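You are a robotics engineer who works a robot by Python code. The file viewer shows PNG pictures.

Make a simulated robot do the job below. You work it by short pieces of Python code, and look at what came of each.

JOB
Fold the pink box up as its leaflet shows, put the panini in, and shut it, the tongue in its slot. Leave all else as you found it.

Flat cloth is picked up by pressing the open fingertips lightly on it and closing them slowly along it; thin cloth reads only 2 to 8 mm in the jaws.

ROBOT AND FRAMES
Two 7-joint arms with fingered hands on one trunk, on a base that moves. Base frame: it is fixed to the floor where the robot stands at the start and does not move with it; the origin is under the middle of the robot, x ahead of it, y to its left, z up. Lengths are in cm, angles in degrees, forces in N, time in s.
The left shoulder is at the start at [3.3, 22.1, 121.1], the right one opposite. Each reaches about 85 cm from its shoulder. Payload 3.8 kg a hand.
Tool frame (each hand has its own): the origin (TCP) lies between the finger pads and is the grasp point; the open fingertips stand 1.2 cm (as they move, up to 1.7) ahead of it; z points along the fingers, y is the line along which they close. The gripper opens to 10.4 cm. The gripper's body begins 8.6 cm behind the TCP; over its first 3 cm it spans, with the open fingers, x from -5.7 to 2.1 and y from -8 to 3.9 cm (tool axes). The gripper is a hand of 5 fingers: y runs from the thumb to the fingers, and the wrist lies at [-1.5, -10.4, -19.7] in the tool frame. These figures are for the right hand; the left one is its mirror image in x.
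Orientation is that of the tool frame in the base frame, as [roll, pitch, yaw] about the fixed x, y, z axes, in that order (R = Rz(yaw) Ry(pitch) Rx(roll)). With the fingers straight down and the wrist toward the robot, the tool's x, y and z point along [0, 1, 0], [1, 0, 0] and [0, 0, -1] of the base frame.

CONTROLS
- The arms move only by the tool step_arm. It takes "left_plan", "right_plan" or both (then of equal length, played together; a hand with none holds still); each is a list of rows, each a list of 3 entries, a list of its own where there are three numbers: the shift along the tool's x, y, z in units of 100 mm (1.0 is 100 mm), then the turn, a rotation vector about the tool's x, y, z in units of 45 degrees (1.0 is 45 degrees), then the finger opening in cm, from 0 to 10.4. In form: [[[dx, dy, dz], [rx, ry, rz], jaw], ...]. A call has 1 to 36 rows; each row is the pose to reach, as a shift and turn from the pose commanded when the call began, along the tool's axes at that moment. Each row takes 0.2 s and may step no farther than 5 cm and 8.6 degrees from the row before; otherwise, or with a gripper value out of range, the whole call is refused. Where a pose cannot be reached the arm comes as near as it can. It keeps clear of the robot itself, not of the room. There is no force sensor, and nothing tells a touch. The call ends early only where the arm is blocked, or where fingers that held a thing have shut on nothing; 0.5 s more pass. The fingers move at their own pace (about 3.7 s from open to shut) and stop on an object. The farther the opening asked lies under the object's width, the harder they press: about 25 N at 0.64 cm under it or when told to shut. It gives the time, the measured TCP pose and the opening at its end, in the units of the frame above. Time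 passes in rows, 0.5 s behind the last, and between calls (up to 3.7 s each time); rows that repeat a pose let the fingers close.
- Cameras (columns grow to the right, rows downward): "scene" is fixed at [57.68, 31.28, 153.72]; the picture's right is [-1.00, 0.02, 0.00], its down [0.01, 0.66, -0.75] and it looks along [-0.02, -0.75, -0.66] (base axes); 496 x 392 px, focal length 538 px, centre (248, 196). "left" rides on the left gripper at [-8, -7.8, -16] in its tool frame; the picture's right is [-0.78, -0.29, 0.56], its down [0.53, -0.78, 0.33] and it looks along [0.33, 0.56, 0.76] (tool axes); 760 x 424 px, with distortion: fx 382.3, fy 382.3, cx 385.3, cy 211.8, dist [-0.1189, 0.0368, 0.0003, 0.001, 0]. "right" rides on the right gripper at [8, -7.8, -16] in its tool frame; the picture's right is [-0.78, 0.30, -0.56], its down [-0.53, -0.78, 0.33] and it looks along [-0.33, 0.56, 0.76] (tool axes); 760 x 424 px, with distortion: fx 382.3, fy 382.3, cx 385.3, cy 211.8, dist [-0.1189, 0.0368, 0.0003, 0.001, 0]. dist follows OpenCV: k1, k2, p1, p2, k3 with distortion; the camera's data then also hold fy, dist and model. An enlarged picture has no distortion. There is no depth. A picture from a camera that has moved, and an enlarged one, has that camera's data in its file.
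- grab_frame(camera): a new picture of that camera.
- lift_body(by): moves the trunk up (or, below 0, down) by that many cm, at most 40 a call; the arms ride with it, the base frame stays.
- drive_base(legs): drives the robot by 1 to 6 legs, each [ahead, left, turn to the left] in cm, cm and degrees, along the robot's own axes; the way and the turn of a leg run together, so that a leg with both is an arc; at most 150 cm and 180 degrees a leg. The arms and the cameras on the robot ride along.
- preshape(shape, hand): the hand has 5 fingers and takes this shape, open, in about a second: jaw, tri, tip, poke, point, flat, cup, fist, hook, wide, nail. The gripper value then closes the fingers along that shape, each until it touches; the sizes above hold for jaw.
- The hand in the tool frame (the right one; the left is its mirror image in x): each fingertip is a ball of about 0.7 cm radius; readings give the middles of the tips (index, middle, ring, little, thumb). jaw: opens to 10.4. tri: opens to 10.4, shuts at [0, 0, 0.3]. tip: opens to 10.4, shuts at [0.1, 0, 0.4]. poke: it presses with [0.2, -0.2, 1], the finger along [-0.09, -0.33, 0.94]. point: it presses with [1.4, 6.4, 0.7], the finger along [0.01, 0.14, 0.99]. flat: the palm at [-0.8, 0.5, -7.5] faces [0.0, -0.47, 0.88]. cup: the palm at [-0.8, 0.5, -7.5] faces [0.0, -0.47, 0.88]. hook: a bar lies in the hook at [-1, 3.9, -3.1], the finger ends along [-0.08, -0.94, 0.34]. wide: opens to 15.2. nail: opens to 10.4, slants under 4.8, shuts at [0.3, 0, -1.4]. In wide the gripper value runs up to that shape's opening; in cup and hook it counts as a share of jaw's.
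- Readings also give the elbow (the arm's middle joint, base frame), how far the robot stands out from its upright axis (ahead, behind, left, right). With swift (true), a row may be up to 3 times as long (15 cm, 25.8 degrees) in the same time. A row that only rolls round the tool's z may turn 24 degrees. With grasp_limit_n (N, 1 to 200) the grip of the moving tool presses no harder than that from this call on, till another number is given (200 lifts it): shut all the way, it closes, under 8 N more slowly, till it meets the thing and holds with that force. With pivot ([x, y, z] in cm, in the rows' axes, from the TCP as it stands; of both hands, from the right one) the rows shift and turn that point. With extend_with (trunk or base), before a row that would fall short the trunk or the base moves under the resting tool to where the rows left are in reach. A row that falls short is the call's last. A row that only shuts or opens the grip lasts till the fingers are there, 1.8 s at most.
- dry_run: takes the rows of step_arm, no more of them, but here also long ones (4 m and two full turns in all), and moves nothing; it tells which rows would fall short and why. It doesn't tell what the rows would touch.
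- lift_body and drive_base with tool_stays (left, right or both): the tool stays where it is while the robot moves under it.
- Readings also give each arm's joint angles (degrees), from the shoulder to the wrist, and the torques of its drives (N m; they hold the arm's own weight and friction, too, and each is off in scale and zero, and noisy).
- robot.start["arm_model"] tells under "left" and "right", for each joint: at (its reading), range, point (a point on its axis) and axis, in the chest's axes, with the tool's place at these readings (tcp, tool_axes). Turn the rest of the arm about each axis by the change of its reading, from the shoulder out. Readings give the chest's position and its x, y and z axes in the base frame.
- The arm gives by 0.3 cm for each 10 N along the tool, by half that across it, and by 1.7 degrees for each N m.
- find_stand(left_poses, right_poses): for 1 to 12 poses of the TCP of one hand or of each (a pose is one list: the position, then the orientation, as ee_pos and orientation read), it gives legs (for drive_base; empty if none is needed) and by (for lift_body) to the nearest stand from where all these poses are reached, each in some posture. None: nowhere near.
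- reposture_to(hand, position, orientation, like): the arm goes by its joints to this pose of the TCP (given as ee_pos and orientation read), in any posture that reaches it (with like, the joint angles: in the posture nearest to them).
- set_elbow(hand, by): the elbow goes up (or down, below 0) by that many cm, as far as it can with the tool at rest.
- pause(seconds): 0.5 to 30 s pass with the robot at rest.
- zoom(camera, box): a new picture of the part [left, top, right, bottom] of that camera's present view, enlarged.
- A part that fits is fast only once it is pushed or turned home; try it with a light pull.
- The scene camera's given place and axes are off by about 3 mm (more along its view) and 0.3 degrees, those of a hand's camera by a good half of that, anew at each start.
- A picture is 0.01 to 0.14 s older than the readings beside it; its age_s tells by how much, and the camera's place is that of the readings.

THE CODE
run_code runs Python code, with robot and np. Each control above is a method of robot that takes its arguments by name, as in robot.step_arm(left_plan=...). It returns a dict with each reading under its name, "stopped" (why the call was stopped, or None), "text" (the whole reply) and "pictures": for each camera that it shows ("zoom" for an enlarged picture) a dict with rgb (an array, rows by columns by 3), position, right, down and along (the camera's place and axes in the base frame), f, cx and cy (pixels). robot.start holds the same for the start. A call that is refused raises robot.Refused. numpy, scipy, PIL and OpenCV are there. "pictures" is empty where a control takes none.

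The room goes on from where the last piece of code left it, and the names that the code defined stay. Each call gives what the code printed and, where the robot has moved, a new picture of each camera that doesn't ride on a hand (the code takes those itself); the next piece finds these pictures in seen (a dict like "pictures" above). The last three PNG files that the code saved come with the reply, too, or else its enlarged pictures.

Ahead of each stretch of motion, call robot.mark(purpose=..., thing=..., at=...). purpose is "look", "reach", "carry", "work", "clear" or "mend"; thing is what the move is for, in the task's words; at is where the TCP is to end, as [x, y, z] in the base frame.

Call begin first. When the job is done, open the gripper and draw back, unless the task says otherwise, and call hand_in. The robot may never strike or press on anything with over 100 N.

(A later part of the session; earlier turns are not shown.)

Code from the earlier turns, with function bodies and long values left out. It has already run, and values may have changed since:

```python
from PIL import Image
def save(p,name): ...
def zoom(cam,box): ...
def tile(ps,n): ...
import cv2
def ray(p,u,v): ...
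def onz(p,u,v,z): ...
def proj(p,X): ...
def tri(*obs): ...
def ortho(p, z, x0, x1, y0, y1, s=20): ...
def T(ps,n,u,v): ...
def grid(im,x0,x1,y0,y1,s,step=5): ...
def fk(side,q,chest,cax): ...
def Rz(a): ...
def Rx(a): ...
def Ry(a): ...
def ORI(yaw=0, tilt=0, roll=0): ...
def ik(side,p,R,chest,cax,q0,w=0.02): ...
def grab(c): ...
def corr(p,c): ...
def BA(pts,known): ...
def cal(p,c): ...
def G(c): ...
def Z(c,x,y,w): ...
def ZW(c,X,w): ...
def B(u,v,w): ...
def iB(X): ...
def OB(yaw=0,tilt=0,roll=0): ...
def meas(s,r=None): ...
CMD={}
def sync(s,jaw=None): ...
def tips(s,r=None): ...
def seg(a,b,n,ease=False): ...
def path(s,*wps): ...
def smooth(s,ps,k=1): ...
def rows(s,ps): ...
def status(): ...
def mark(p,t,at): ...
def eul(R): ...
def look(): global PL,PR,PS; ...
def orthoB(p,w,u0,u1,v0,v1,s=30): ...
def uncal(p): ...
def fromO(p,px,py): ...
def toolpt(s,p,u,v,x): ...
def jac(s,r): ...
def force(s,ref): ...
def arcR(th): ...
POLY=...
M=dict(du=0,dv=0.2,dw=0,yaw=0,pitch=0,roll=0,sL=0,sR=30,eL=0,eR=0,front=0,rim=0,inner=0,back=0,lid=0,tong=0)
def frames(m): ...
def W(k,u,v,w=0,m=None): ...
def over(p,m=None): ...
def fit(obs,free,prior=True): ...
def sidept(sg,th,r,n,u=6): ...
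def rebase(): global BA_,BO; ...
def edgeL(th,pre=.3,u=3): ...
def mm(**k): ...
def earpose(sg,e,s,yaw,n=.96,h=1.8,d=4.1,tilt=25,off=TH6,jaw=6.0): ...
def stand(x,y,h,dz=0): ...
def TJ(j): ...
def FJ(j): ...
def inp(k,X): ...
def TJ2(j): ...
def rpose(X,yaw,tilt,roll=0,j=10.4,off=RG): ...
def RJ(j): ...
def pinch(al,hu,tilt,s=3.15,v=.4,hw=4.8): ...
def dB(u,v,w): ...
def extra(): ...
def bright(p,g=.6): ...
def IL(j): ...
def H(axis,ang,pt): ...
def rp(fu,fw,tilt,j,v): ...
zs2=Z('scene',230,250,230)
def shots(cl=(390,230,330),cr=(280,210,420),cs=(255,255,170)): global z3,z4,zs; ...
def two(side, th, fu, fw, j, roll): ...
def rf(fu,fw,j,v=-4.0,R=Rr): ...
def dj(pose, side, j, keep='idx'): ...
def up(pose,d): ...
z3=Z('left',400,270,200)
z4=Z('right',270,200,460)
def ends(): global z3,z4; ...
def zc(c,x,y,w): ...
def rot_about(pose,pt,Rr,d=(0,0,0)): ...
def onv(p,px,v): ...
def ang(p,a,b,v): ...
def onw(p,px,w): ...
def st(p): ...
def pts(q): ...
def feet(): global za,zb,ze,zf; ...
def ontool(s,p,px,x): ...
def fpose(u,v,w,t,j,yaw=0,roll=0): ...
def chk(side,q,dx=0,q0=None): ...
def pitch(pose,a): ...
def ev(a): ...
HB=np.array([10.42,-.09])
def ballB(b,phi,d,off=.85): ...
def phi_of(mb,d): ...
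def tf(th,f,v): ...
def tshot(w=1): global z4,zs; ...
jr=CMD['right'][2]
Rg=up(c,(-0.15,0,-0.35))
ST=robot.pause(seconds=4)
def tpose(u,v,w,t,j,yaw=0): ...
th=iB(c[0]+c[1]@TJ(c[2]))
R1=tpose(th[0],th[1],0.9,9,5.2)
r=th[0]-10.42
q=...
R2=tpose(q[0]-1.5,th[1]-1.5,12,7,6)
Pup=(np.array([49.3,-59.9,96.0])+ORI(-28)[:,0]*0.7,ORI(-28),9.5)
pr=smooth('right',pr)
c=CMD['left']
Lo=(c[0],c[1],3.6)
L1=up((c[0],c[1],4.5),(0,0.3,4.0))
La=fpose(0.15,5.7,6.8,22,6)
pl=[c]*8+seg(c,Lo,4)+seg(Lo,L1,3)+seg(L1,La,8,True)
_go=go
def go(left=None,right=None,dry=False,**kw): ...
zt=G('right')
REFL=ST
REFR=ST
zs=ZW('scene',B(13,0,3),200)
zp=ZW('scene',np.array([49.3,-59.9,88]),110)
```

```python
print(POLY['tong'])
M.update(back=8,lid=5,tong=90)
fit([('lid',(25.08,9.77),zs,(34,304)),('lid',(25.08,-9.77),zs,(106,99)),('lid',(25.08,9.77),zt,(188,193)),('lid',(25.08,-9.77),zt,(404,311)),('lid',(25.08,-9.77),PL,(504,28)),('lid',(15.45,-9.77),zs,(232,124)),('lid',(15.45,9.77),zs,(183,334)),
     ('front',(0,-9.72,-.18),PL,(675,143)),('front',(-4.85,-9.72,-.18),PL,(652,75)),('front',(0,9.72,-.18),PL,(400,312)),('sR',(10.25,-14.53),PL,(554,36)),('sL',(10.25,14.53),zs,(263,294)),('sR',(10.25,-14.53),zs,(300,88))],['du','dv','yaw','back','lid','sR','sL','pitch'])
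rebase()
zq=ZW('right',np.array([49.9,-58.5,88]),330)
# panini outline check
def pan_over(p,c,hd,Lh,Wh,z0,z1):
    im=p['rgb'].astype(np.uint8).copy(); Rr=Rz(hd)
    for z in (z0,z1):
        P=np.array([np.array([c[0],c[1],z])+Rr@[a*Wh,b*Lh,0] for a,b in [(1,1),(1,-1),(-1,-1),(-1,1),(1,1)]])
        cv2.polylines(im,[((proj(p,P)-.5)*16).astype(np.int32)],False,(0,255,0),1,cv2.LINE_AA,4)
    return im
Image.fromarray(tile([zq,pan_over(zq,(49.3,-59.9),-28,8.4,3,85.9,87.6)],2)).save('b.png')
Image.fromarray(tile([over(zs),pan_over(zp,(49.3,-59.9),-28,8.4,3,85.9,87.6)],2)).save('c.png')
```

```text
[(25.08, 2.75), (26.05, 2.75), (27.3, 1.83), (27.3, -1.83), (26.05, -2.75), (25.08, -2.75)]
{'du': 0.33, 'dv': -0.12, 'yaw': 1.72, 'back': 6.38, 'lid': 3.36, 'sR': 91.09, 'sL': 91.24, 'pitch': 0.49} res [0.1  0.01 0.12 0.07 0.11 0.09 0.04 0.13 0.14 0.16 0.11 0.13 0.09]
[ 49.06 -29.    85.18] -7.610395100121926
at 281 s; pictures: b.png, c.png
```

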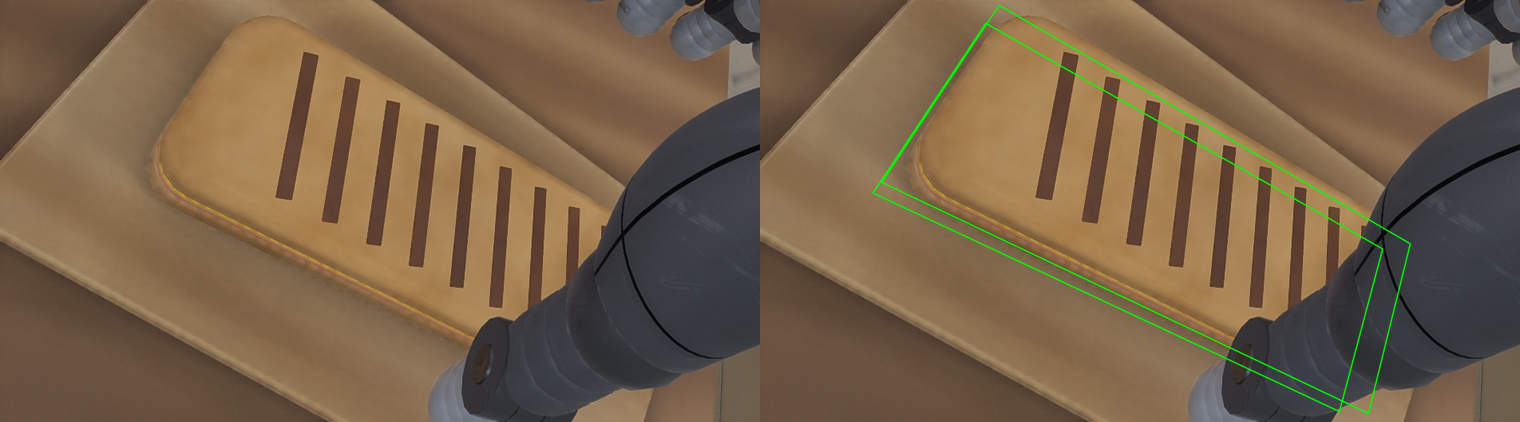

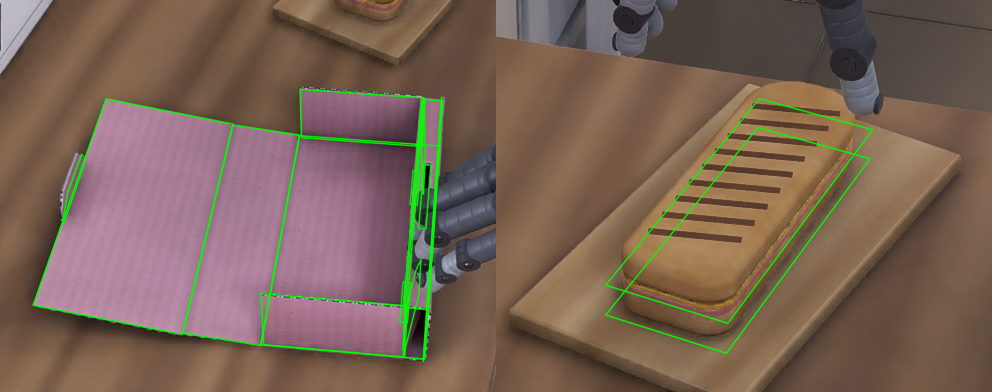

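```python
def tri2(a,pa,b,pb):
    o1,d1=ray(a,*pa); o2,d2=ray(b,*pb); t=np.linalg.lstsq(np.c_[d1,-d2],o2-o1,rcond=None)[0]; X1=o1+t[0]*d1; X2=o2+t[1]*d2; return ((X1+X2)/2).round(2),round(np.linalg.norm(X1-X2),2)
for a,b in [((311,54),(649-496,232)),((284,199),(742-496,240)),((469,147),(702-496,167)),((457,287),(792-496,175)),((574,208),(741-496,121))]: print(tri2(zq,a,zp,b))
print('board',tri2(PR,(116,724-424),zs,(398,60)),tri2(PR,(233,589-424),zp,(510-496,310)))
def oz(p,px,z): o,d=ray(p,*px); return o+d*(z-o[2])/d[2]
S1=(oz(zq,(311,54),89.2)+oz(zq,(284,199),89.2))/2; S5=(oz(zq,(469,147),89.2)+oz(zq,(457,287),89.2))/2; print(S1,S5,np.degrees(np.arctan2(*(S1-S5)[1::-1]))-90)
a=oz(zq,(311,54),89.2);b=oz(zq,(574,208),89.2); print(np.degrees(np.arctan2(*(a-b)[1::-1]))-90)
for n,px,z in [('near',(200,203),87.7),('near',(470,325),87.7),('far',(320,30),88.6),('far',(600,197),88.6),('end',(195,72),88)]: print(n,((oz(zq,px,z)-S5)@Rz(-28)).round(2))
```

```text
(array([ 53.93, -55.52,  89.31]), np.float64(0.01))
(array([ 49.8 , -54.77,  89.36]), np.float64(0.03))
(array([ 51.27, -60.51,  89.29]), np.float64(0.06))
(array([ 47.15, -59.78,  89.31]), np.float64(0.08))
(array([ 49.24, -64.25,  89.3 ]), np.float64(0.04))
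board (array([ 50.35, -47.61,  85.78]), np.float64(0.03)) (array([ 60.18, -54.15,  86.02]), np.float64(0.05))
[ 51.89 -55.18  89.2 ] [ 49.19 -60.18  89.2 ] -28.40526212155676
-28.406357703857523
near [-2.67  6.72 -1.5 ]
near [-2.45 -2.17 -1.5 ]
far [ 3.15  6.37 -0.6 ]
far [ 3.1  -4.83 -0.6 ]
end [ 0.36  8.71 -1.2 ]
at 281 s; pictures: none, as the robot has not moved
```

```python
PC=np.array([49.6,-60.05,87.6]); PH=-28.4
Rg_=ORI(PH,-4)
off=meas('right')[0]-CMD['right'][0]; print(off)
Pg=(PC+Rz(PH)@[0.05,0.2,0.3],Rg_,8.6)
mark('reach','panini',Pg[0])
go(right=seg(CMD['right'],Pg,6,True))
REFR=ST; zq0=G('right')
Pc=(Pg[0],Pg[1],4.9)
go(right=[Pc,Pc,Pc],grasp_limit_n=10)
print(force('right',REFR))
zq=G('right'); zp=ZW('scene',PC,110)
Image.fromarray(tile([pan_over(zq0,PC,PH,8.4,2.9,85.9,87.6),pan_over(zq,PC,PH,8.4,2.9,85.9,87.6)],1)).save('b.png'); Image.fromarray(pan_over(zp,PC,PH,8.4,2.9,85.9,87.6)).save('c.png')
```

```text
[-0.08  0.21 -0.07]
t 282.6 stopped None chest [9.1, -25.34, 121.42]
left tcp [-3.49  6.24  5.72] err [ 0.17  0.28 -0.03] [ 0.2  -0.03  0.13] jaw 5.93 idx [0.1  5.57 6.78] th [-6.89  6.37  3.98]
   tips [[-0.56, 3.74, 0.37], [1.14, 3.67, 0.4], [2.78, 3.83, -0.04], [4.3, 4.03, -1.27], [0.03, -3.81, 0.34]]
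   q [14.8, 39.5, -59.6, 141.0, -24.0, -81.8, 63.2] tau [5.52, 1.83, 3.13, 6.38, -0.65, 0.57, -0.07] elbow [21.71, 12.7, 97.85]
right tcp [  4.59 -30.54   2.41] err [-0.17  0.02 -0.31] [-0.28 -0.3  -0.1 ] jaw 8.68 idx [  9.52 -31.78   1.67] th [ -0.19 -28.71   2.42]
   tips [[0.6, 5.08, 0.42], [-1.16, 4.93, 0.4], [-2.79, 5.04, -0.03], [-4.2, 4.97, -1.52], [0.0, -5.11, 0.31]]
   q [18.3, 74.9, -33.8, 126.5, 34.2, -73.1, 75.2] tau [6.64, 8.86, 7.49, 2.75, -0.72, 0.16, -0.01] elbow [14.36, -75.79, 112.98]
t 284.5 stopped None chest [9.1, -25.34, 121.42]
left tcp [-3.49  6.23  5.72] err [ 0.17  0.27 -0.03] [ 0.2  -0.03  0.13] jaw 5.93 idx [0.1  5.56 6.78] th [-6.89  6.36  3.98]
   tips [[-0.56, 3.74, 0.37], [1.14, 3.67, 0.4], [2.78, 3.83, -0.04], [4.3, 4.03, -1.27], [0.03, -3.81, 0.34]]
   q [14.8, 39.5, -59.6, 141.0, -24.0, -81.8, 63.2] tau [5.67, 1.63, 2.8, 6.3, -0.71, 0.55, -0.05] elbow [21.71, 12.7, 97.85]
right tcp [  4.62 -30.54   2.44] err [-0.14  0.01 -0.28] [-0.29 -0.53 -0.1 ] jaw 4.96 idx [  7.56 -31.06   1.86] th [  1.29 -29.22   2.45]
   tips [[0.57, 2.96, 0.41], [-1.08, 3.13, 0.43], [-2.73, 2.97, 0.04], [-4.22, 2.93, -1.14], [0.05, -3.58, 0.2]]
   q [18.3, 74.9, -33.8, 126.5, 34.1, -73.2, 75.2] tau [6.34, 8.67, 7.11, 2.77, -0.57, 0.25, 0.01] elbow [14.36, -75.79, 112.98]
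[-0.15 -0.55  1.04]
at 285 s; pictures: scene, b.png, c.png
```

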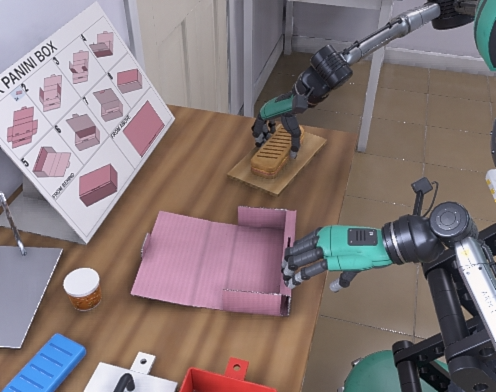

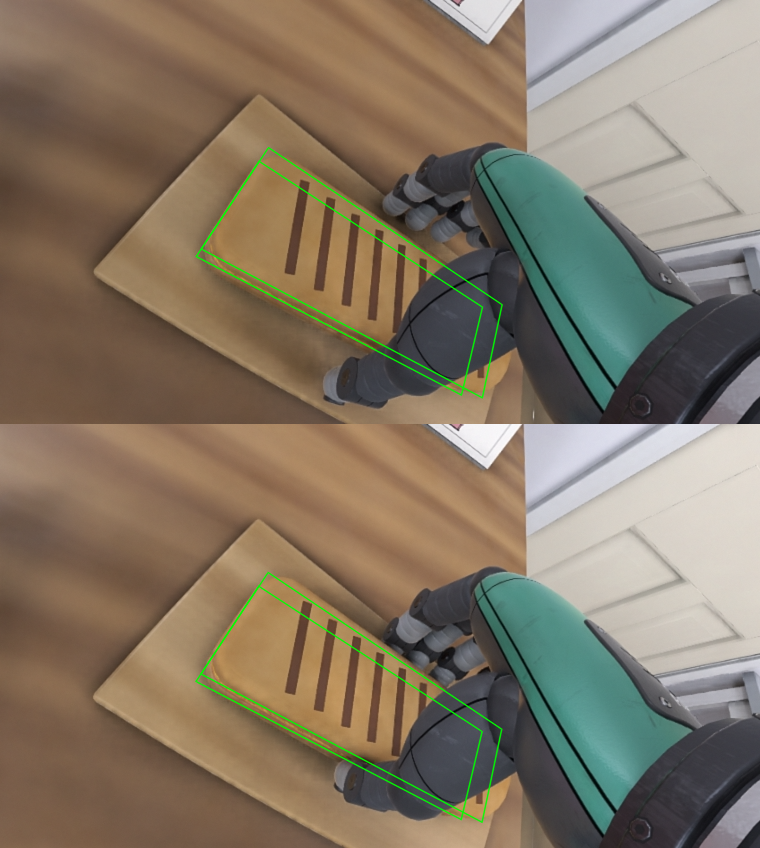

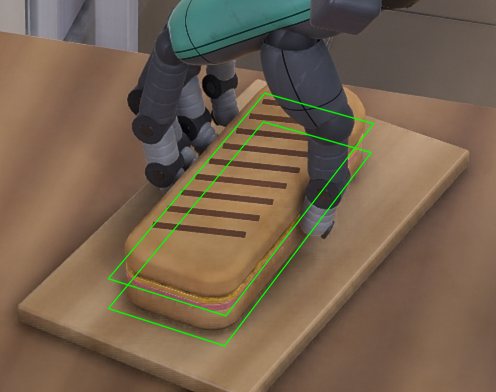

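```python
Pc=(Pg[0],Pg[1],4.0)
go(right=[Pc,Pc],grasp_limit_n=10)
print(force('right',REFR))
zq=Z('right',340,250,360); zp=ZW('scene',PC,80)
Image.fromarray(zq['rgb'].astype(np.uint8)).save('b.png'); Image.fromarray(zp['rgb'].astype(np.uint8)).save('c.png')
```

```text
t 285.2 stopped None chest [9.1, -25.34, 121.42]
left tcp [-3.5   6.22  5.72] err [ 0.16  0.27 -0.03] [ 0.2  -0.03  0.13] jaw 5.93 idx [0.09 5.56 6.78] th [-6.9   6.36  3.98]
   tips [[-0.56, 3.74, 0.37], [1.14, 3.67, 0.4], [2.78, 3.83, -0.04], [4.3, 4.03, -1.27], [0.03, -3.81, 0.34]]
   q [14.8, 39.5, -59.6, 141.0, -24.0, -81.8, 63.2] tau [5.71, 2.09, 2.88, 6.4, -0.68, 0.6, -0.04] elbow [21.71, 12.7, 97.85]
right tcp [  4.59 -30.54   2.41] err [-0.17  0.02 -0.31] [-0.29 -0.53 -0.1 ] jaw 4.92 idx [  7.53 -31.05   1.83] th [  1.29 -29.26   2.3 ]
   tips [[0.57, 2.96, 0.41], [-1.08, 3.13, 0.43], [-2.73, 3.01, 0.04], [-4.22, 2.93, -1.14], [0.02, -3.53, 0.32]]
   q [18.3, 74.9, -33.8, 126.5, 34.1, -73.1, 75.2] tau [6.53, 8.8, 7.56, 2.57, -0.65, 0.29, -0.02] elbow [14.36, -75.79, 112.98]
[-0.5  -0.31  0.62]
at 285 s; pictures: scene, b.png, c.png
```

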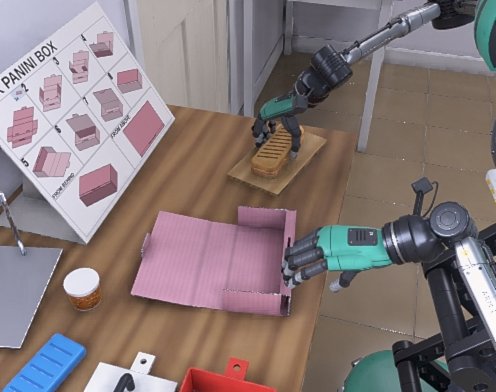

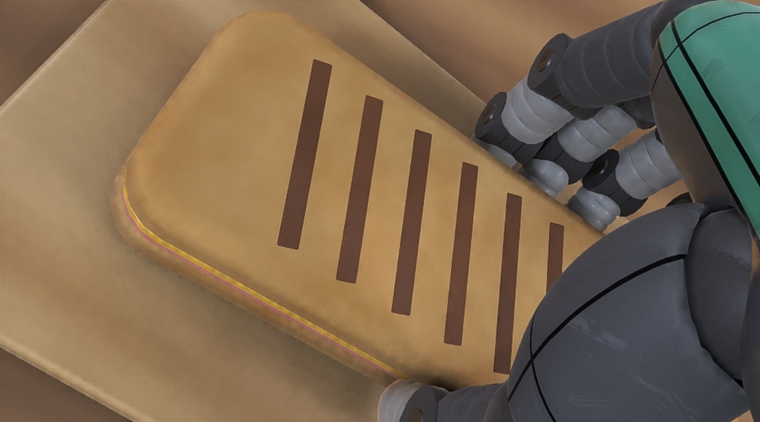

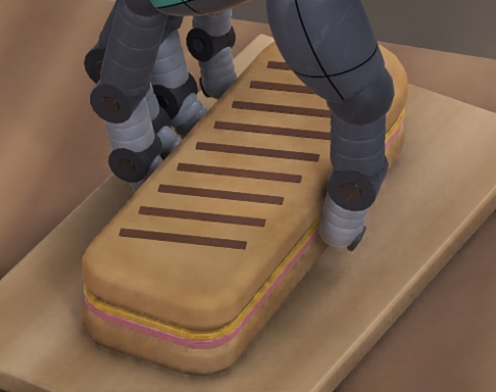

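```python
c=CMD['right']; P1=up(c,(0,0.3,5.2)); Pb=(B(7.2,0.1,8.0),OB(0,-4),4.0)
pr=smooth('right',seg(c,P1,5)+seg(P1,Pb,13,True))
Lr=fpose(0.0,5.3,5.2,22,6)
pl=[CMD['left']]*10+seg(CMD['left'],Lr,5)
mark('carry','panini',Pb[0])
go(left=pl,right=pr)
print(force('left',REFL))
look(); zq=Z('right',320,240,440); zs=ZW('scene',B(8,0,4),160)
Image.fromarray(tile([zq,over(zq)],2)).save('b.png'); Image.fromarray(tile([zs,over(zs)],2)).save('c.png')
```

```text
t 289.4 stopped None chest [9.07, -25.32, 121.43]
left tcp [-3.32  5.37  4.4 ] err [0.31 0.03 0.25] [ 0.12 -0.62  0.21] jaw 6.08 idx [0.28 4.82 5.49] th [-6.7   5.4   2.62]
   tips [[-0.56, 3.74, 0.37], [1.15, 3.8, 0.28], [2.78, 3.83, -0.04], [4.3, 4.03, -1.27], [0.03, -3.81, 0.34]]
   q [14.9, 37.2, -62.1, 137.9, -27.9, -82.5, 65.5] tau [3.47, 1.13, 0.86, 4.3, 0.59, 0.41, -0.03] elbow [21.5, 11.63, 97.1]
right tcp [ 7.2  -0.01  7.75] err [-0.01 -0.11 -0.25] [ 0.05 -0.41 -0.09] jaw 4.92 idx [10.13  0.55  7.16] th [3.66 0.01 7.65]
   tips [[0.57, 2.96, 0.41], [-1.08, 3.13, 0.43], [-2.73, 3.01, 0.04], [-4.22, 2.93, -1.14], [0.02, -3.53, 0.32]]
   q [49.7, 21.6, -57.9, 110.8, 20.6, -99.9, 64.3] tau [11.54, -0.65, 6.98, 4.86, -0.8, 0.51, 0.05] elbow [31.98, -57.3, 102.61]
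[0.51 2.58 6.47]
at 289 s; pictures: scene, a.png, b.png, c.png
```

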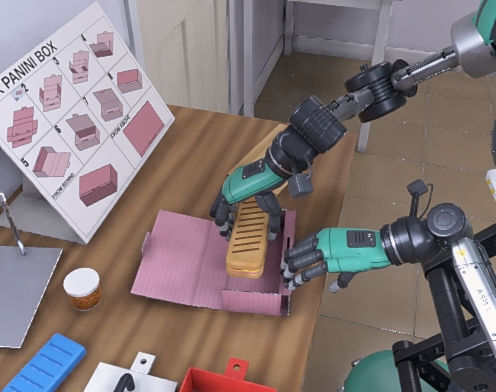

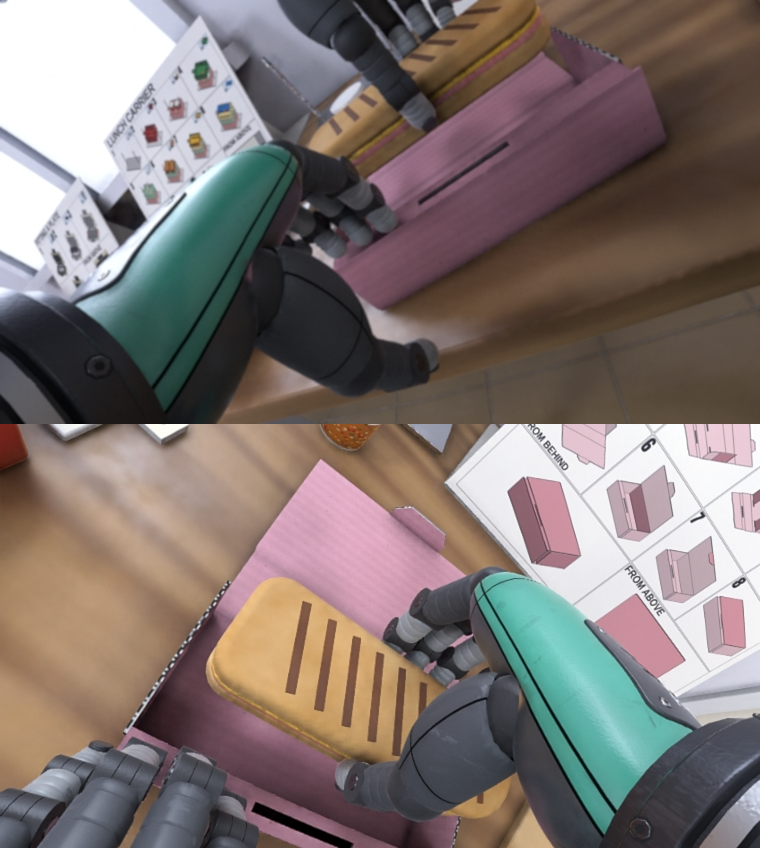

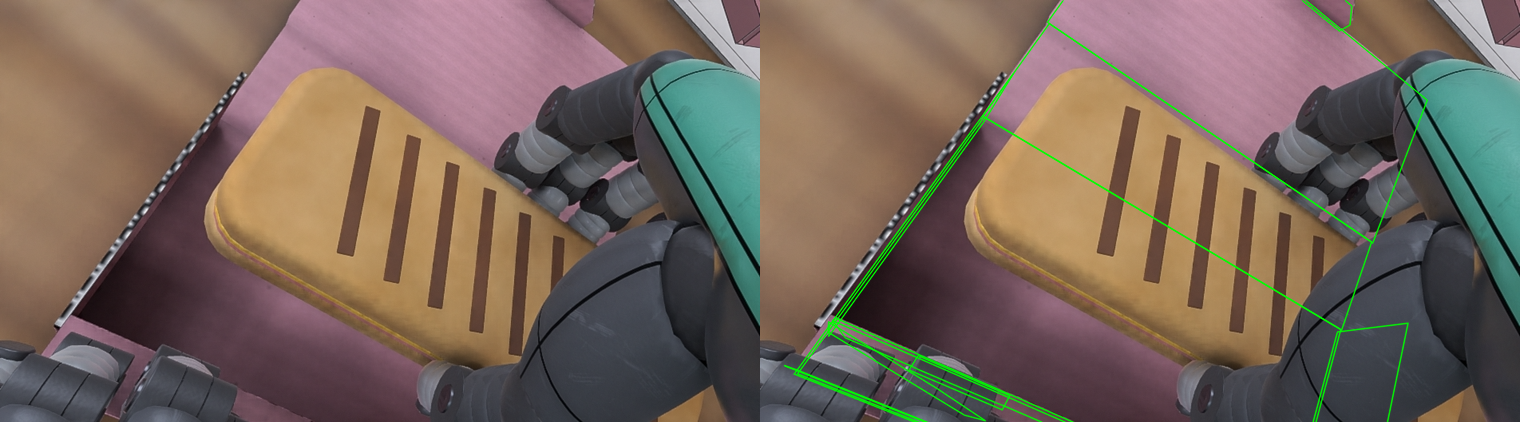

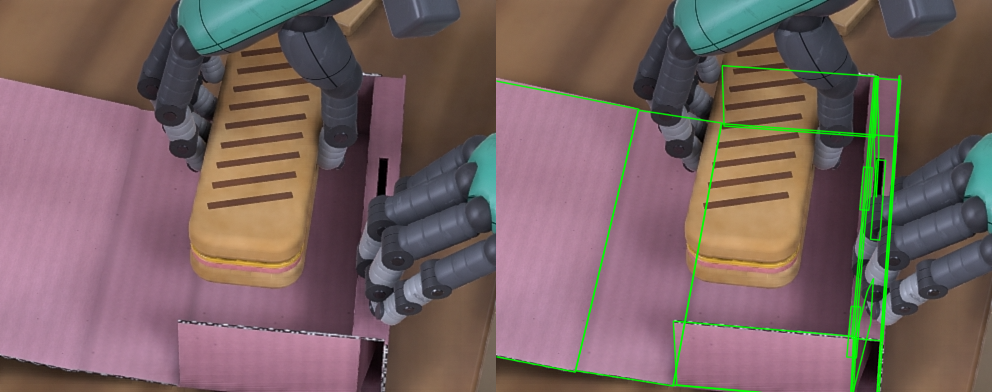

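```python
M['pitch']=0
fit([('lid',(25.08,9.77),PR,(321,459-424)),('sL',(10.25,14.53),zq,(246,74)),('sL',(1.27,14.53),zq,(60,328)),('sL',(10.25,14.53),zs,(179,320)),('lid',(25.08,9.77),PS,(131.5,294)),('lid',(25.08,-9.77),PS,(160.5,210.5)),
     ('front',(0,-9.72,-.18),PL,(667,142)),('front',(-4.85,-9.72,-.18),PL,(641,65)),('front',(0,9.72,-.18),PL,(382,310)),('sR',(10.25,-14.53),PL,(550,27))],['du','dv','yaw','back','lid','sR','sL'])
rebase()
for a,b in [((373,108),(208,206)),((345,254),(292,195)),((526,214),(226,124))]: print(iB(tri2(zq,a,zs,b)[0]))
print('left end',onw(zq,(255,128),8.2),onw(zs,(248,262),7.5))
print('right end',onw(PR,(511,785-424),8.8),onw(PR,(506,800-424),8.8))
def onu(p,px,u):
    o,d=ray(p,*px); a=iB(o); b=iB(o+d)-a; return a+b*(u-a[0])/b[0]
print('L cam right end',onu(PL,(551,35),5.0),'bottom',onu(PL,(480,95),4.6))
print('near',onw(zq,(240,250),7.6),onw(zq,(410,350),7.6),'far',onw(zq,(370,85),8.5),onw(zq,(590,238),8.5))
```

```text
{'du': -0.03, 'dv': -0.0, 'yaw': 0.16, 'back': -2.41, 'lid': 16.72, 'sR': 88.82, 'sL': 89.98} res [0.07 0.11 0.05 0.11 0.05 0.03 0.12 0.08 0.25 0.24]
[ 49.04 -29.    85.18] -7.454435801608555
[9.12 6.08 9.45]
[5.11 4.93 9.51]
[8.94 0.42 9.52]
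left end [7.23 8.39 8.2 ] [7.05 7.64 7.5 ]
right end [ 6.65 -9.01  8.8 ] [ 5.72 -8.83  8.8 ]
L cam right end [ 5.   -8.11  6.38] bottom [ 4.6  -3.14  6.14]
near [4.37 7.03 7.6 ] [4.07 1.58 7.6 ] far [10.17  6.4   8.5 ] [ 9.99 -2.68  8.5 ]
at 289 s; pictures: none, as the robot has not moved
```

```python
c=CMD['right']; P1=up(c,(-0.15,0.35,-1.0)); P2=up(c,(-0.15,0.35,-6.1)); REFR=ST
mark('carry','panini',P2[0])
go(right=seg(c,P1,2)+seg(P1,P2,7,True))
print(force('left',REFL),force('right',REFR))
look(); zs=ZW('scene',B(8,0,4),160); Image.fromarray(tile([zs,over(zs)],2)).save('c.png')
```

```text
t 291.7 stopped None chest [9.07, -25.32, 121.4]
left tcp [-3.26  5.32  4.47] err [ 0.32 -0.04  0.32] [-0.1  -0.79  0.21] jaw 6.03 idx [0.34 4.76 5.58] th [-6.64  5.34  2.68]
   tips [[-0.56, 3.74, 0.37], [1.09, 3.76, 0.42], [2.78, 3.83, -0.04], [4.3, 4.03, -1.27], [0.03, -3.81, 0.34]]
   q [15.0, 37.1, -62.2, 138.1, -28.0, -82.5, 65.4] tau [3.31, 1.93, 0.61, 3.3, 0.81, 0.06, -0.07] elbow [21.5, 11.63, 97.1]
right tcp [7.18 0.43 1.72] err [ 0.1  -0.02 -0.18] [ 0.04 -0.41 -0.39] jaw 4.85 idx [10.11  0.97  1.13] th [3.63 0.48 1.62]
   tips [[0.57, 2.96, 0.41], [-0.98, 3.01, 0.39], [-2.73, 3.01, 0.04], [-4.22, 2.93, -1.14], [0.02, -3.53, 0.32]]
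   q [45.7, 22.3, -62.1, 106.7, 16.3, -92.2, 66.6] tau [11.15, -1.33, 6.48, 5.53, -0.89, 0.32, 0.04] elbow [30.34, -57.5, 100.92]
[0.1  1.73 8.63] [ 1.26  0.44 -1.07]
at 292 s; pictures: scene, a.png, c.png
```

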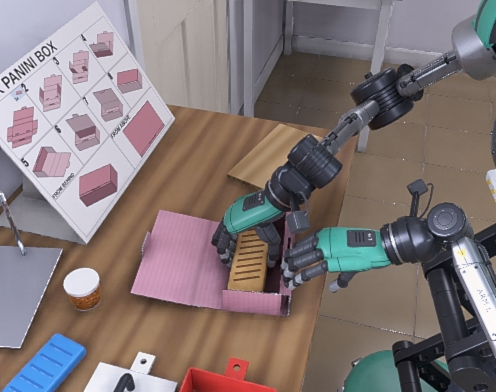

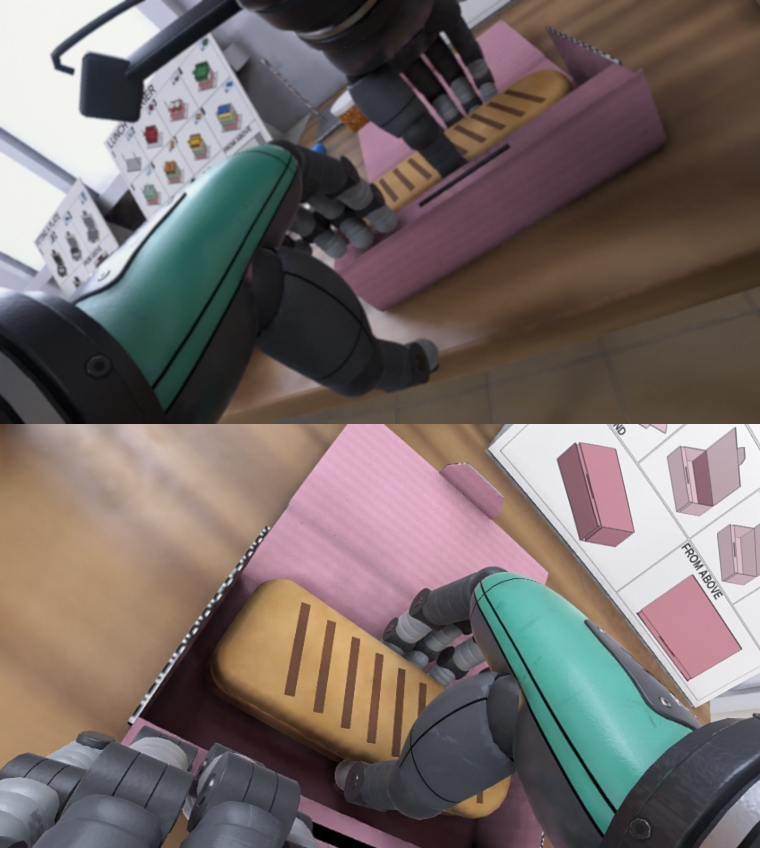

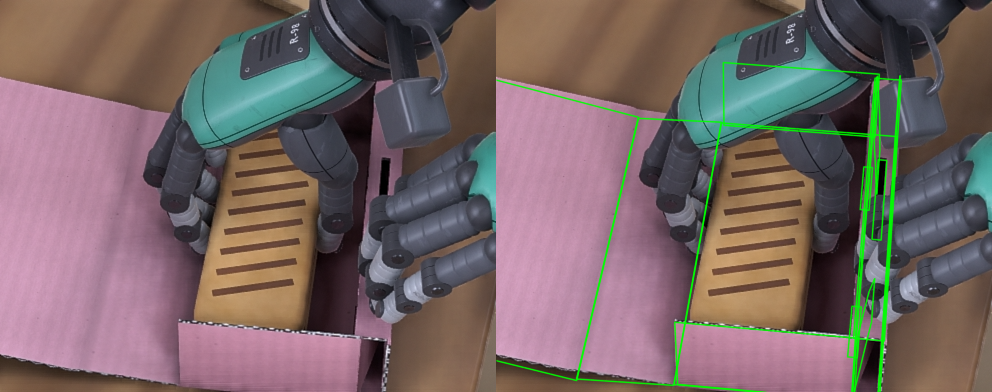

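```python
M.update(back=6.4,lid=3.4)
c=CMD['right']; O=up((c[0],c[1],6.3),(0.1,0,-0.1)); U=up((c[0],c[1],6.3),(0.3,0,5.6))
mark('clear','panini',U[0])
go(right=seg(c,O,2)+[O,O]+seg(O,U,4))
R1=fpose(24.5,-5.0,6.0,-26,6); R2=fpose(26.2,-5.0,2.2,-28,6)
pr=smooth('right',seg(U,R1,8)+seg(R1,R2,4),1)
for a in pr: print(iB(a[0]+a[1]@TJ(a[2])).round(1),iB(a[0]+a[1]@(FJ(a[2])+[.6,0,0])).round(1))
mark('reach','lid of the pink box',R2[0])
go(right=pr,left=[CMD['left']]*8+seg(CMD['left'],up(CMD['left'],(0,0,-.3)),2),grasp_limit_n=20)
print(force('left',REFL)); REFR=ST
look(); zs=ZW('scene',B(14,0,3),200); Image.fromarray(tile([zs,over(zs)],2)).save('c.png'); Image.fromarray(over(PR)).save('b.png')
```

```text
t 294.4 stopped None chest [9.02, -25.33, 121.51]
left tcp [-3.27  5.34  4.48] err [ 0.31 -0.01  0.33] [-0.1  -0.79  0.21] jaw 6.03 idx [0.32 4.79 5.59] th [-6.65  5.37  2.69]
   tips [[-0.56, 3.74, 0.37], [1.09, 3.76, 0.42], [2.78, 3.83, -0.04], [4.3, 4.03, -1.27], [0.03, -3.81, 0.34]]
   q [15.0, 37.1, -62.2, 138.1, -28.0, -82.5, 65.4] tau [3.44, 1.34, 0.4, 3.92, 0.68, 0.08, -0.02] elbow [21.5, 11.63, 97.1]
right tcp [7.32 0.48 7.28] err [-0.05  0.05 -0.22] [ 0.23 -0.54 -0.29] jaw 6.52 idx [11.23  1.02  6.66] th [3.29 0.5  7.22]
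   tips [[0.57, 3.93, 0.38], [-1.15, 3.89, 0.31], [-2.65, 3.9, 0.07], [-4.17, 4.13, -1.15], [-0.01, -4.02, 0.31]]
   q [49.5, 20.8, -58.2, 109.7, 19.9, -99.3, 64.3] tau [11.56, -1.3, 6.28, 4.08, -0.68, 0.4, -0.01] elbow [31.81, -57.05, 102.43]
[ 5.2 -0.2  7.7] [12.9  0.3  6.7]
[ 6.9 -0.9  8. ] [14.6 -0.3  6.6]
[ 8.7 -1.6  8.2] [16.3 -1.   6.5]
[10.5 -2.3  8.5] [17.9 -1.7  6.4]
[12.3 -3.   8.7] [19.6 -2.4  6.3]
[14.1 -3.6  8.9] [21.2 -3.   6.2]
[15.9 -4.3  9.2] [22.9 -3.7  6.1]
[17.4 -4.8  9.1] [24.2 -4.2  5.8]
[18.2 -5.   8.5] [24.9 -4.4  5. ]
[18.7 -5.   7.6] [25.4 -4.4  4.1]
[19.1 -5.   6.7] [25.8 -4.4  3.1]
[19.6 -5.   5.8] [26.2 -4.4  2.2]
t 297.4 stopped None chest [9.02, -25.34, 121.49]
left tcp [-3.33  5.32  4.41] err [ 0.25 -0.03  0.56] [-0.06 -1.2   0.11] jaw 6.06 idx [0.26 4.75 5.54] th [-6.69  5.35  2.6 ]
   tips [[-0.56, 3.74, 0.37], [1.12, 3.94, 0.36], [2.78, 3.83, -0.04], [4.3, 4.03, -1.27], [0.03, -3.81, 0.34]]
   q [14.8, 37.2, -62.3, 137.7, -28.7, -82.0, 65.7] tau [2.21, 2.04, -0.04, 2.81, 1.42, -0.16, -0.06] elbow [21.37, 11.38, 96.9]
right tcp [22.9  -4.83  4.1 ] err [-0.14  0.19 -0.2 ] [-0.14 -0.28  0.05] jaw 5.96 idx [25.94 -4.24  2.02] th [19.43 -4.92  5.66]
   tips [[0.59, 3.66, 0.43], [-1.11, 3.73, 0.39], [-2.73, 3.73, 0.02], [-4.14, 3.98, -1.21], [-0.09, -3.8, 0.23]]
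   q [72.5, 1.5, -48.5, 36.0, 40.2, -85.0, 28.3] tau [17.45, -0.66, 3.94, 5.25, -0.16, 0.29, -0.02] elbow [39.15, -48.21, 112.13]
[ 1.59  1.93 10.63]
at 297 s; pictures: scene, a.png, c.png, b.png
```

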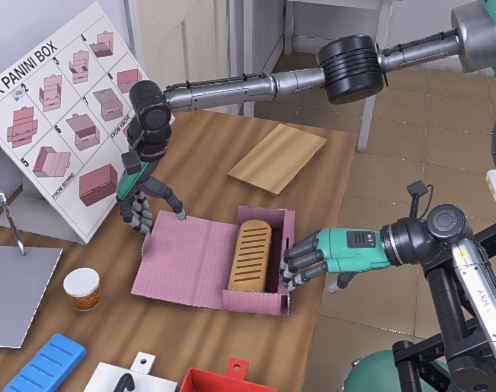

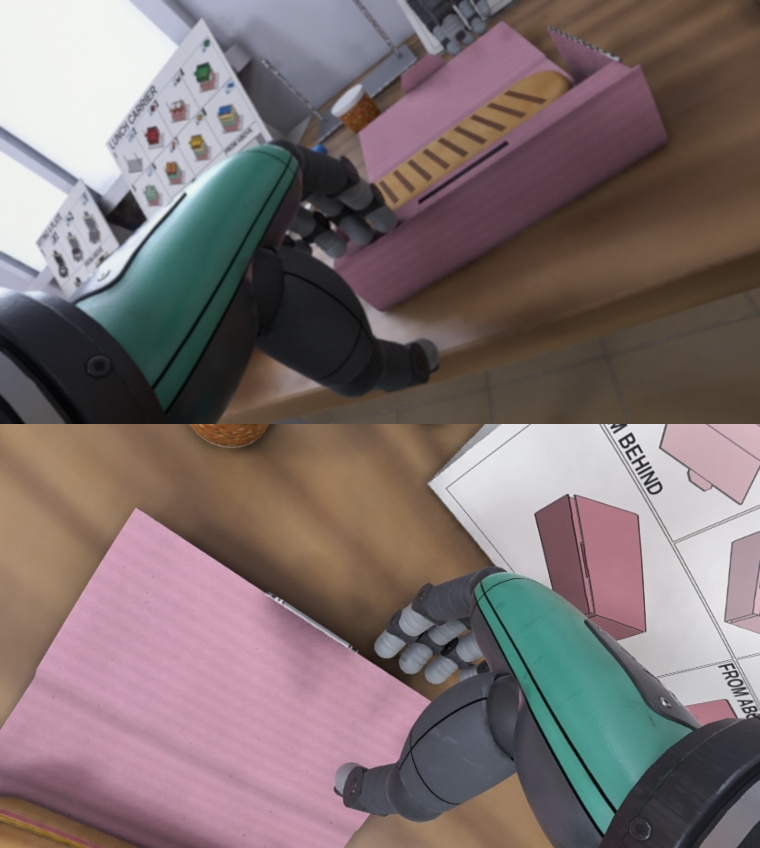

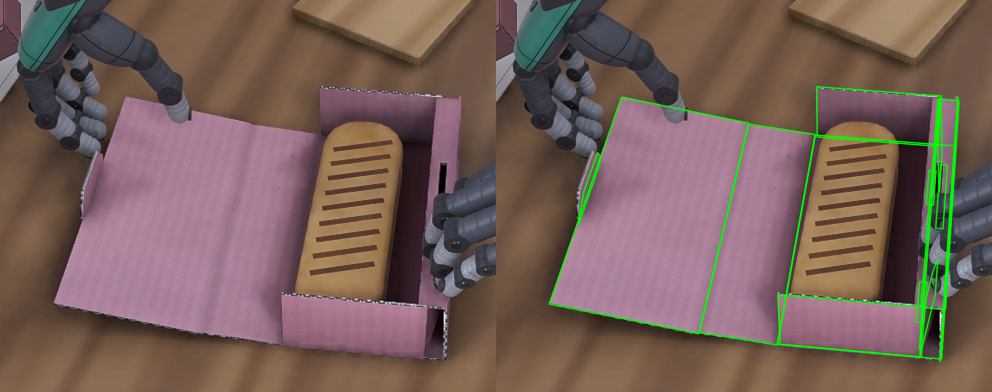

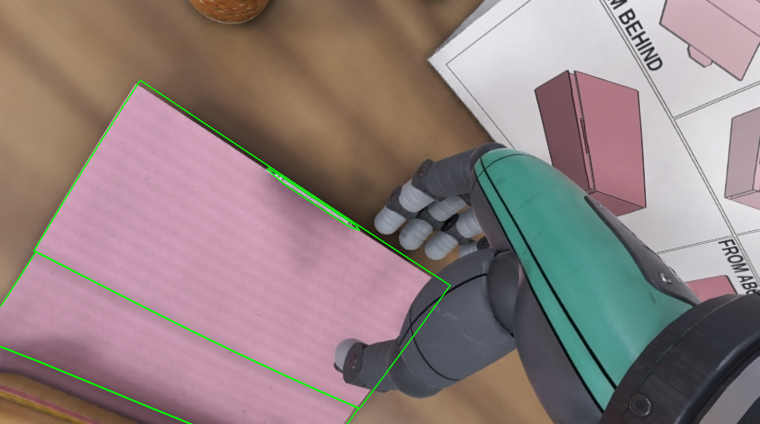

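```python
cp=iB(PR['position']); E=iB(W('lid',25.08,0)); print('tongue abs ~',np.degrees(np.arctan2(cp[2]-E[2],cp[0]-E[0]+.2)))
pr=[fpose(25.95,-5,1.45,-28,6),fpose(25.4,-5,1.05,-28,6),fpose(24.9,-5,1.0,-28,6),fpose(24.5,-5,1.0,-28,6)]
for b,o in ((9,(-.6,-1.3)),(13,(-.75,-1.4)),(17,(-.8,-1.4)),(22,(-.8,-1.4)),(27,(-.8,-1.4))):
    q=ballB(b,3.4+phi_of(b-6.4,9.63),9.63,0)+np.array(o); pr.append(fpose(q[0],-5,q[1],-28,6)); print(b,q.round(2))
bs=np.linspace(33,90.5,11)
for i,b in enumerate(bs):
    s=(i+1)/11; d=8.0-.6*s; ph=3.4+phi_of(min(b-6.4,58),d); q=ballB(b,ph,d); pr.append(fpose(q[0],-5+1.3*max(0,s-.3)/.7,q[1],-28+14*s,6)); print(b,round(ph),q.round(2))
for i,p2 in enumerate((46,52,58)):
    q=ballB(90.5,p2,7.4-.08*(i+1)); pr.append(fpose(q[0],-3.7,q[1],-14+2*(i+1),6)); print(p2,q.round(2))
mark('work','lid of the pink box',pr[-1][0])
go(right=pr[:8])
z1=G('right'); z2=ZW('scene',B(20,0,4),130)
Image.fromarray(z1['rgb'].astype(np.uint8)).save('b.png'); Image.fromarray(z2['rgb'].astype(np.uint8)).save('c.png')
```

```text
tongue abs ~ 93.61771297534654
9 [24.13  1.74]
13 [23.58  3.05]
17 [22.98  4.41]
22 [22.1   6.01]
27 [21.02  7.49]
33.0 20 [20.1   8.48]
38.75 24 [18.75  9.66]
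44.5 27 [17.25 10.62]
50.25 31 [15.62 11.35]
56.0 35 [13.9  11.83]
61.75 40 [12.12 12.03]
67.5 42 [10.66 12.03]
73.25 41 [ 9.48 11.95]
79.0 41 [ 8.32 11.76]
84.75 41 [ 7.19 11.45]
90.5 41 [ 6.1  11.04]
46 [ 5.65 10.6 ]
52 [ 5.15 10.02]
58 [4.72 9.41]
t 299.7 stopped None chest [9.04, -25.29, 121.43]
left tcp [-3.24  5.36  4.45] err [0.34 0.   0.6 ] [ 0.03 -1.32  0.11] jaw 6.0 idx [0.34 4.79 5.59] th [-6.61  5.4   2.63]
   tips [[-0.56, 3.74, 0.37], [1.1, 3.6, 0.3], [2.78, 3.83, -0.04], [4.3, 4.03, -1.27], [0.03, -3.81, 0.34]]
   q [14.8, 37.3, -62.3, 137.7, -28.8, -81.9, 65.8] tau [1.24, 2.13, -0.94, 2.19, 1.73, -0.29, -0.07] elbow [21.42, 11.49, 96.99]
right tcp [18.76 -4.83  7.79] err [-0.19  0.19 -0.32] [-0.05 -0.4  -0.05] jaw 5.95 idx [21.8  -4.25  5.71] th [15.28 -4.92  9.35]
   tips [[0.59, 3.66, 0.43], [-1.11, 3.73, 0.39], [-2.73, 3.73, 0.02], [-4.23, 3.94, -1.19], [-0.09, -3.8, 0.23]]
   q [66.9, 10.5, -48.5, 61.1, 42.0, -96.5, 37.4] tau [16.72, -0.88, 5.58, 4.47, -0.1, 0.12, -0.08] elbow [38.17, -52.66, 109.3]
at 300 s; pictures: scene, b.png, c.png
```

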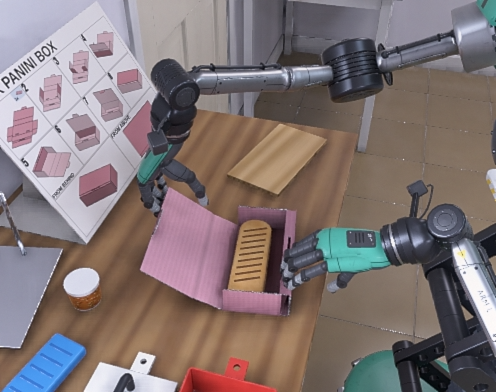

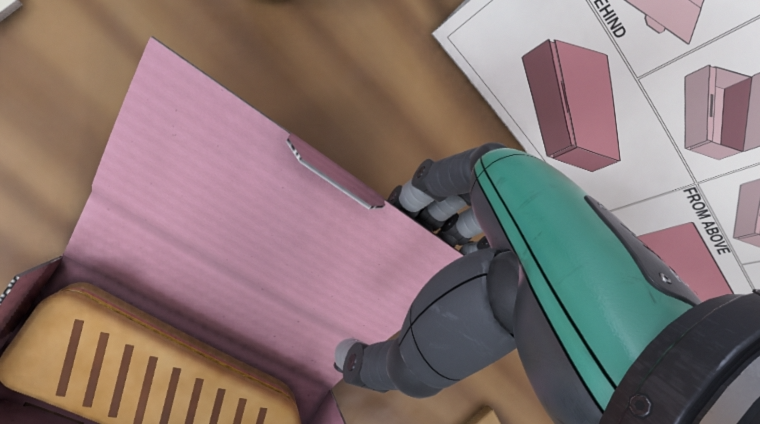

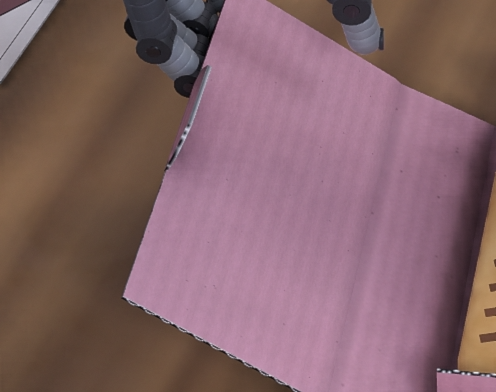

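```python
go(right=smooth('right',pr[8:]))
print(force('left',REFL),force('right',REFR))
M.update(back=90,lid=58,tong=84)
def cshot():
    global zs,z3,z4,zs2
    zs=ZW('scene',B(1.5,0,6.5),60); zs2=ZW('scene',B(5,0,5),150); z3=ZW('left',B(0.8,0,6),220); z4=ZW('right',B(1.5,0,6),330)
    Image.fromarray(tile([zs,over(zs),zs2,over(zs2)],2)).save('c.png'); Image.fromarray(tile([z3,over(z3),z4,over(z4)],2)).save('b.png')
cshot()
```

```text
t 303.2 stopped None chest [9.04, -25.43, 121.42]
left tcp [-3.23  5.31  4.36] err [ 0.34 -0.05  0.51] [ 0.03 -1.32  0.11] jaw 5.99 idx [0.35 4.74 5.5 ] th [-6.6   5.35  2.54]
   tips [[-0.56, 3.74, 0.37], [1.1, 3.67, 0.32], [2.78, 3.83, -0.04], [4.3, 4.03, -1.27], [0.03, -3.81, 0.34]]
   q [14.8, 37.2, -62.3, 137.8, -28.7, -82.0, 65.7] tau [2.12, 2.67, -0.62, 1.87, 1.62, -0.51, -0.09] elbow [21.4, 11.54, 96.78]
right tcp [ 1.02 -3.55 10.12] err [-0.01  0.15 -0.18] [-0.05 -0.4  -0.05] jaw 5.98 idx [ 4.59 -2.97  9.21] th [-2.78 -3.64 10.39]
   tips [[0.59, 3.66, 0.43], [-1.11, 3.73, 0.39], [-2.73, 3.73, 0.02], [-4.23, 3.94, -1.19], [-0.09, -3.8, 0.23]]
   q [60.1, 34.8, -66.8, 125.5, 37.8, -102.5, 77.4] tau [10.18, 0.13, 6.87, 2.88, -0.3, 0.0, -0.05] elbow [32.29, -63.36, 107.69]
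[ 1.54  1.15 12.58] [-2.95  0.83  5.65]
at 303 s; pictures: scene, c.png, b.png
```

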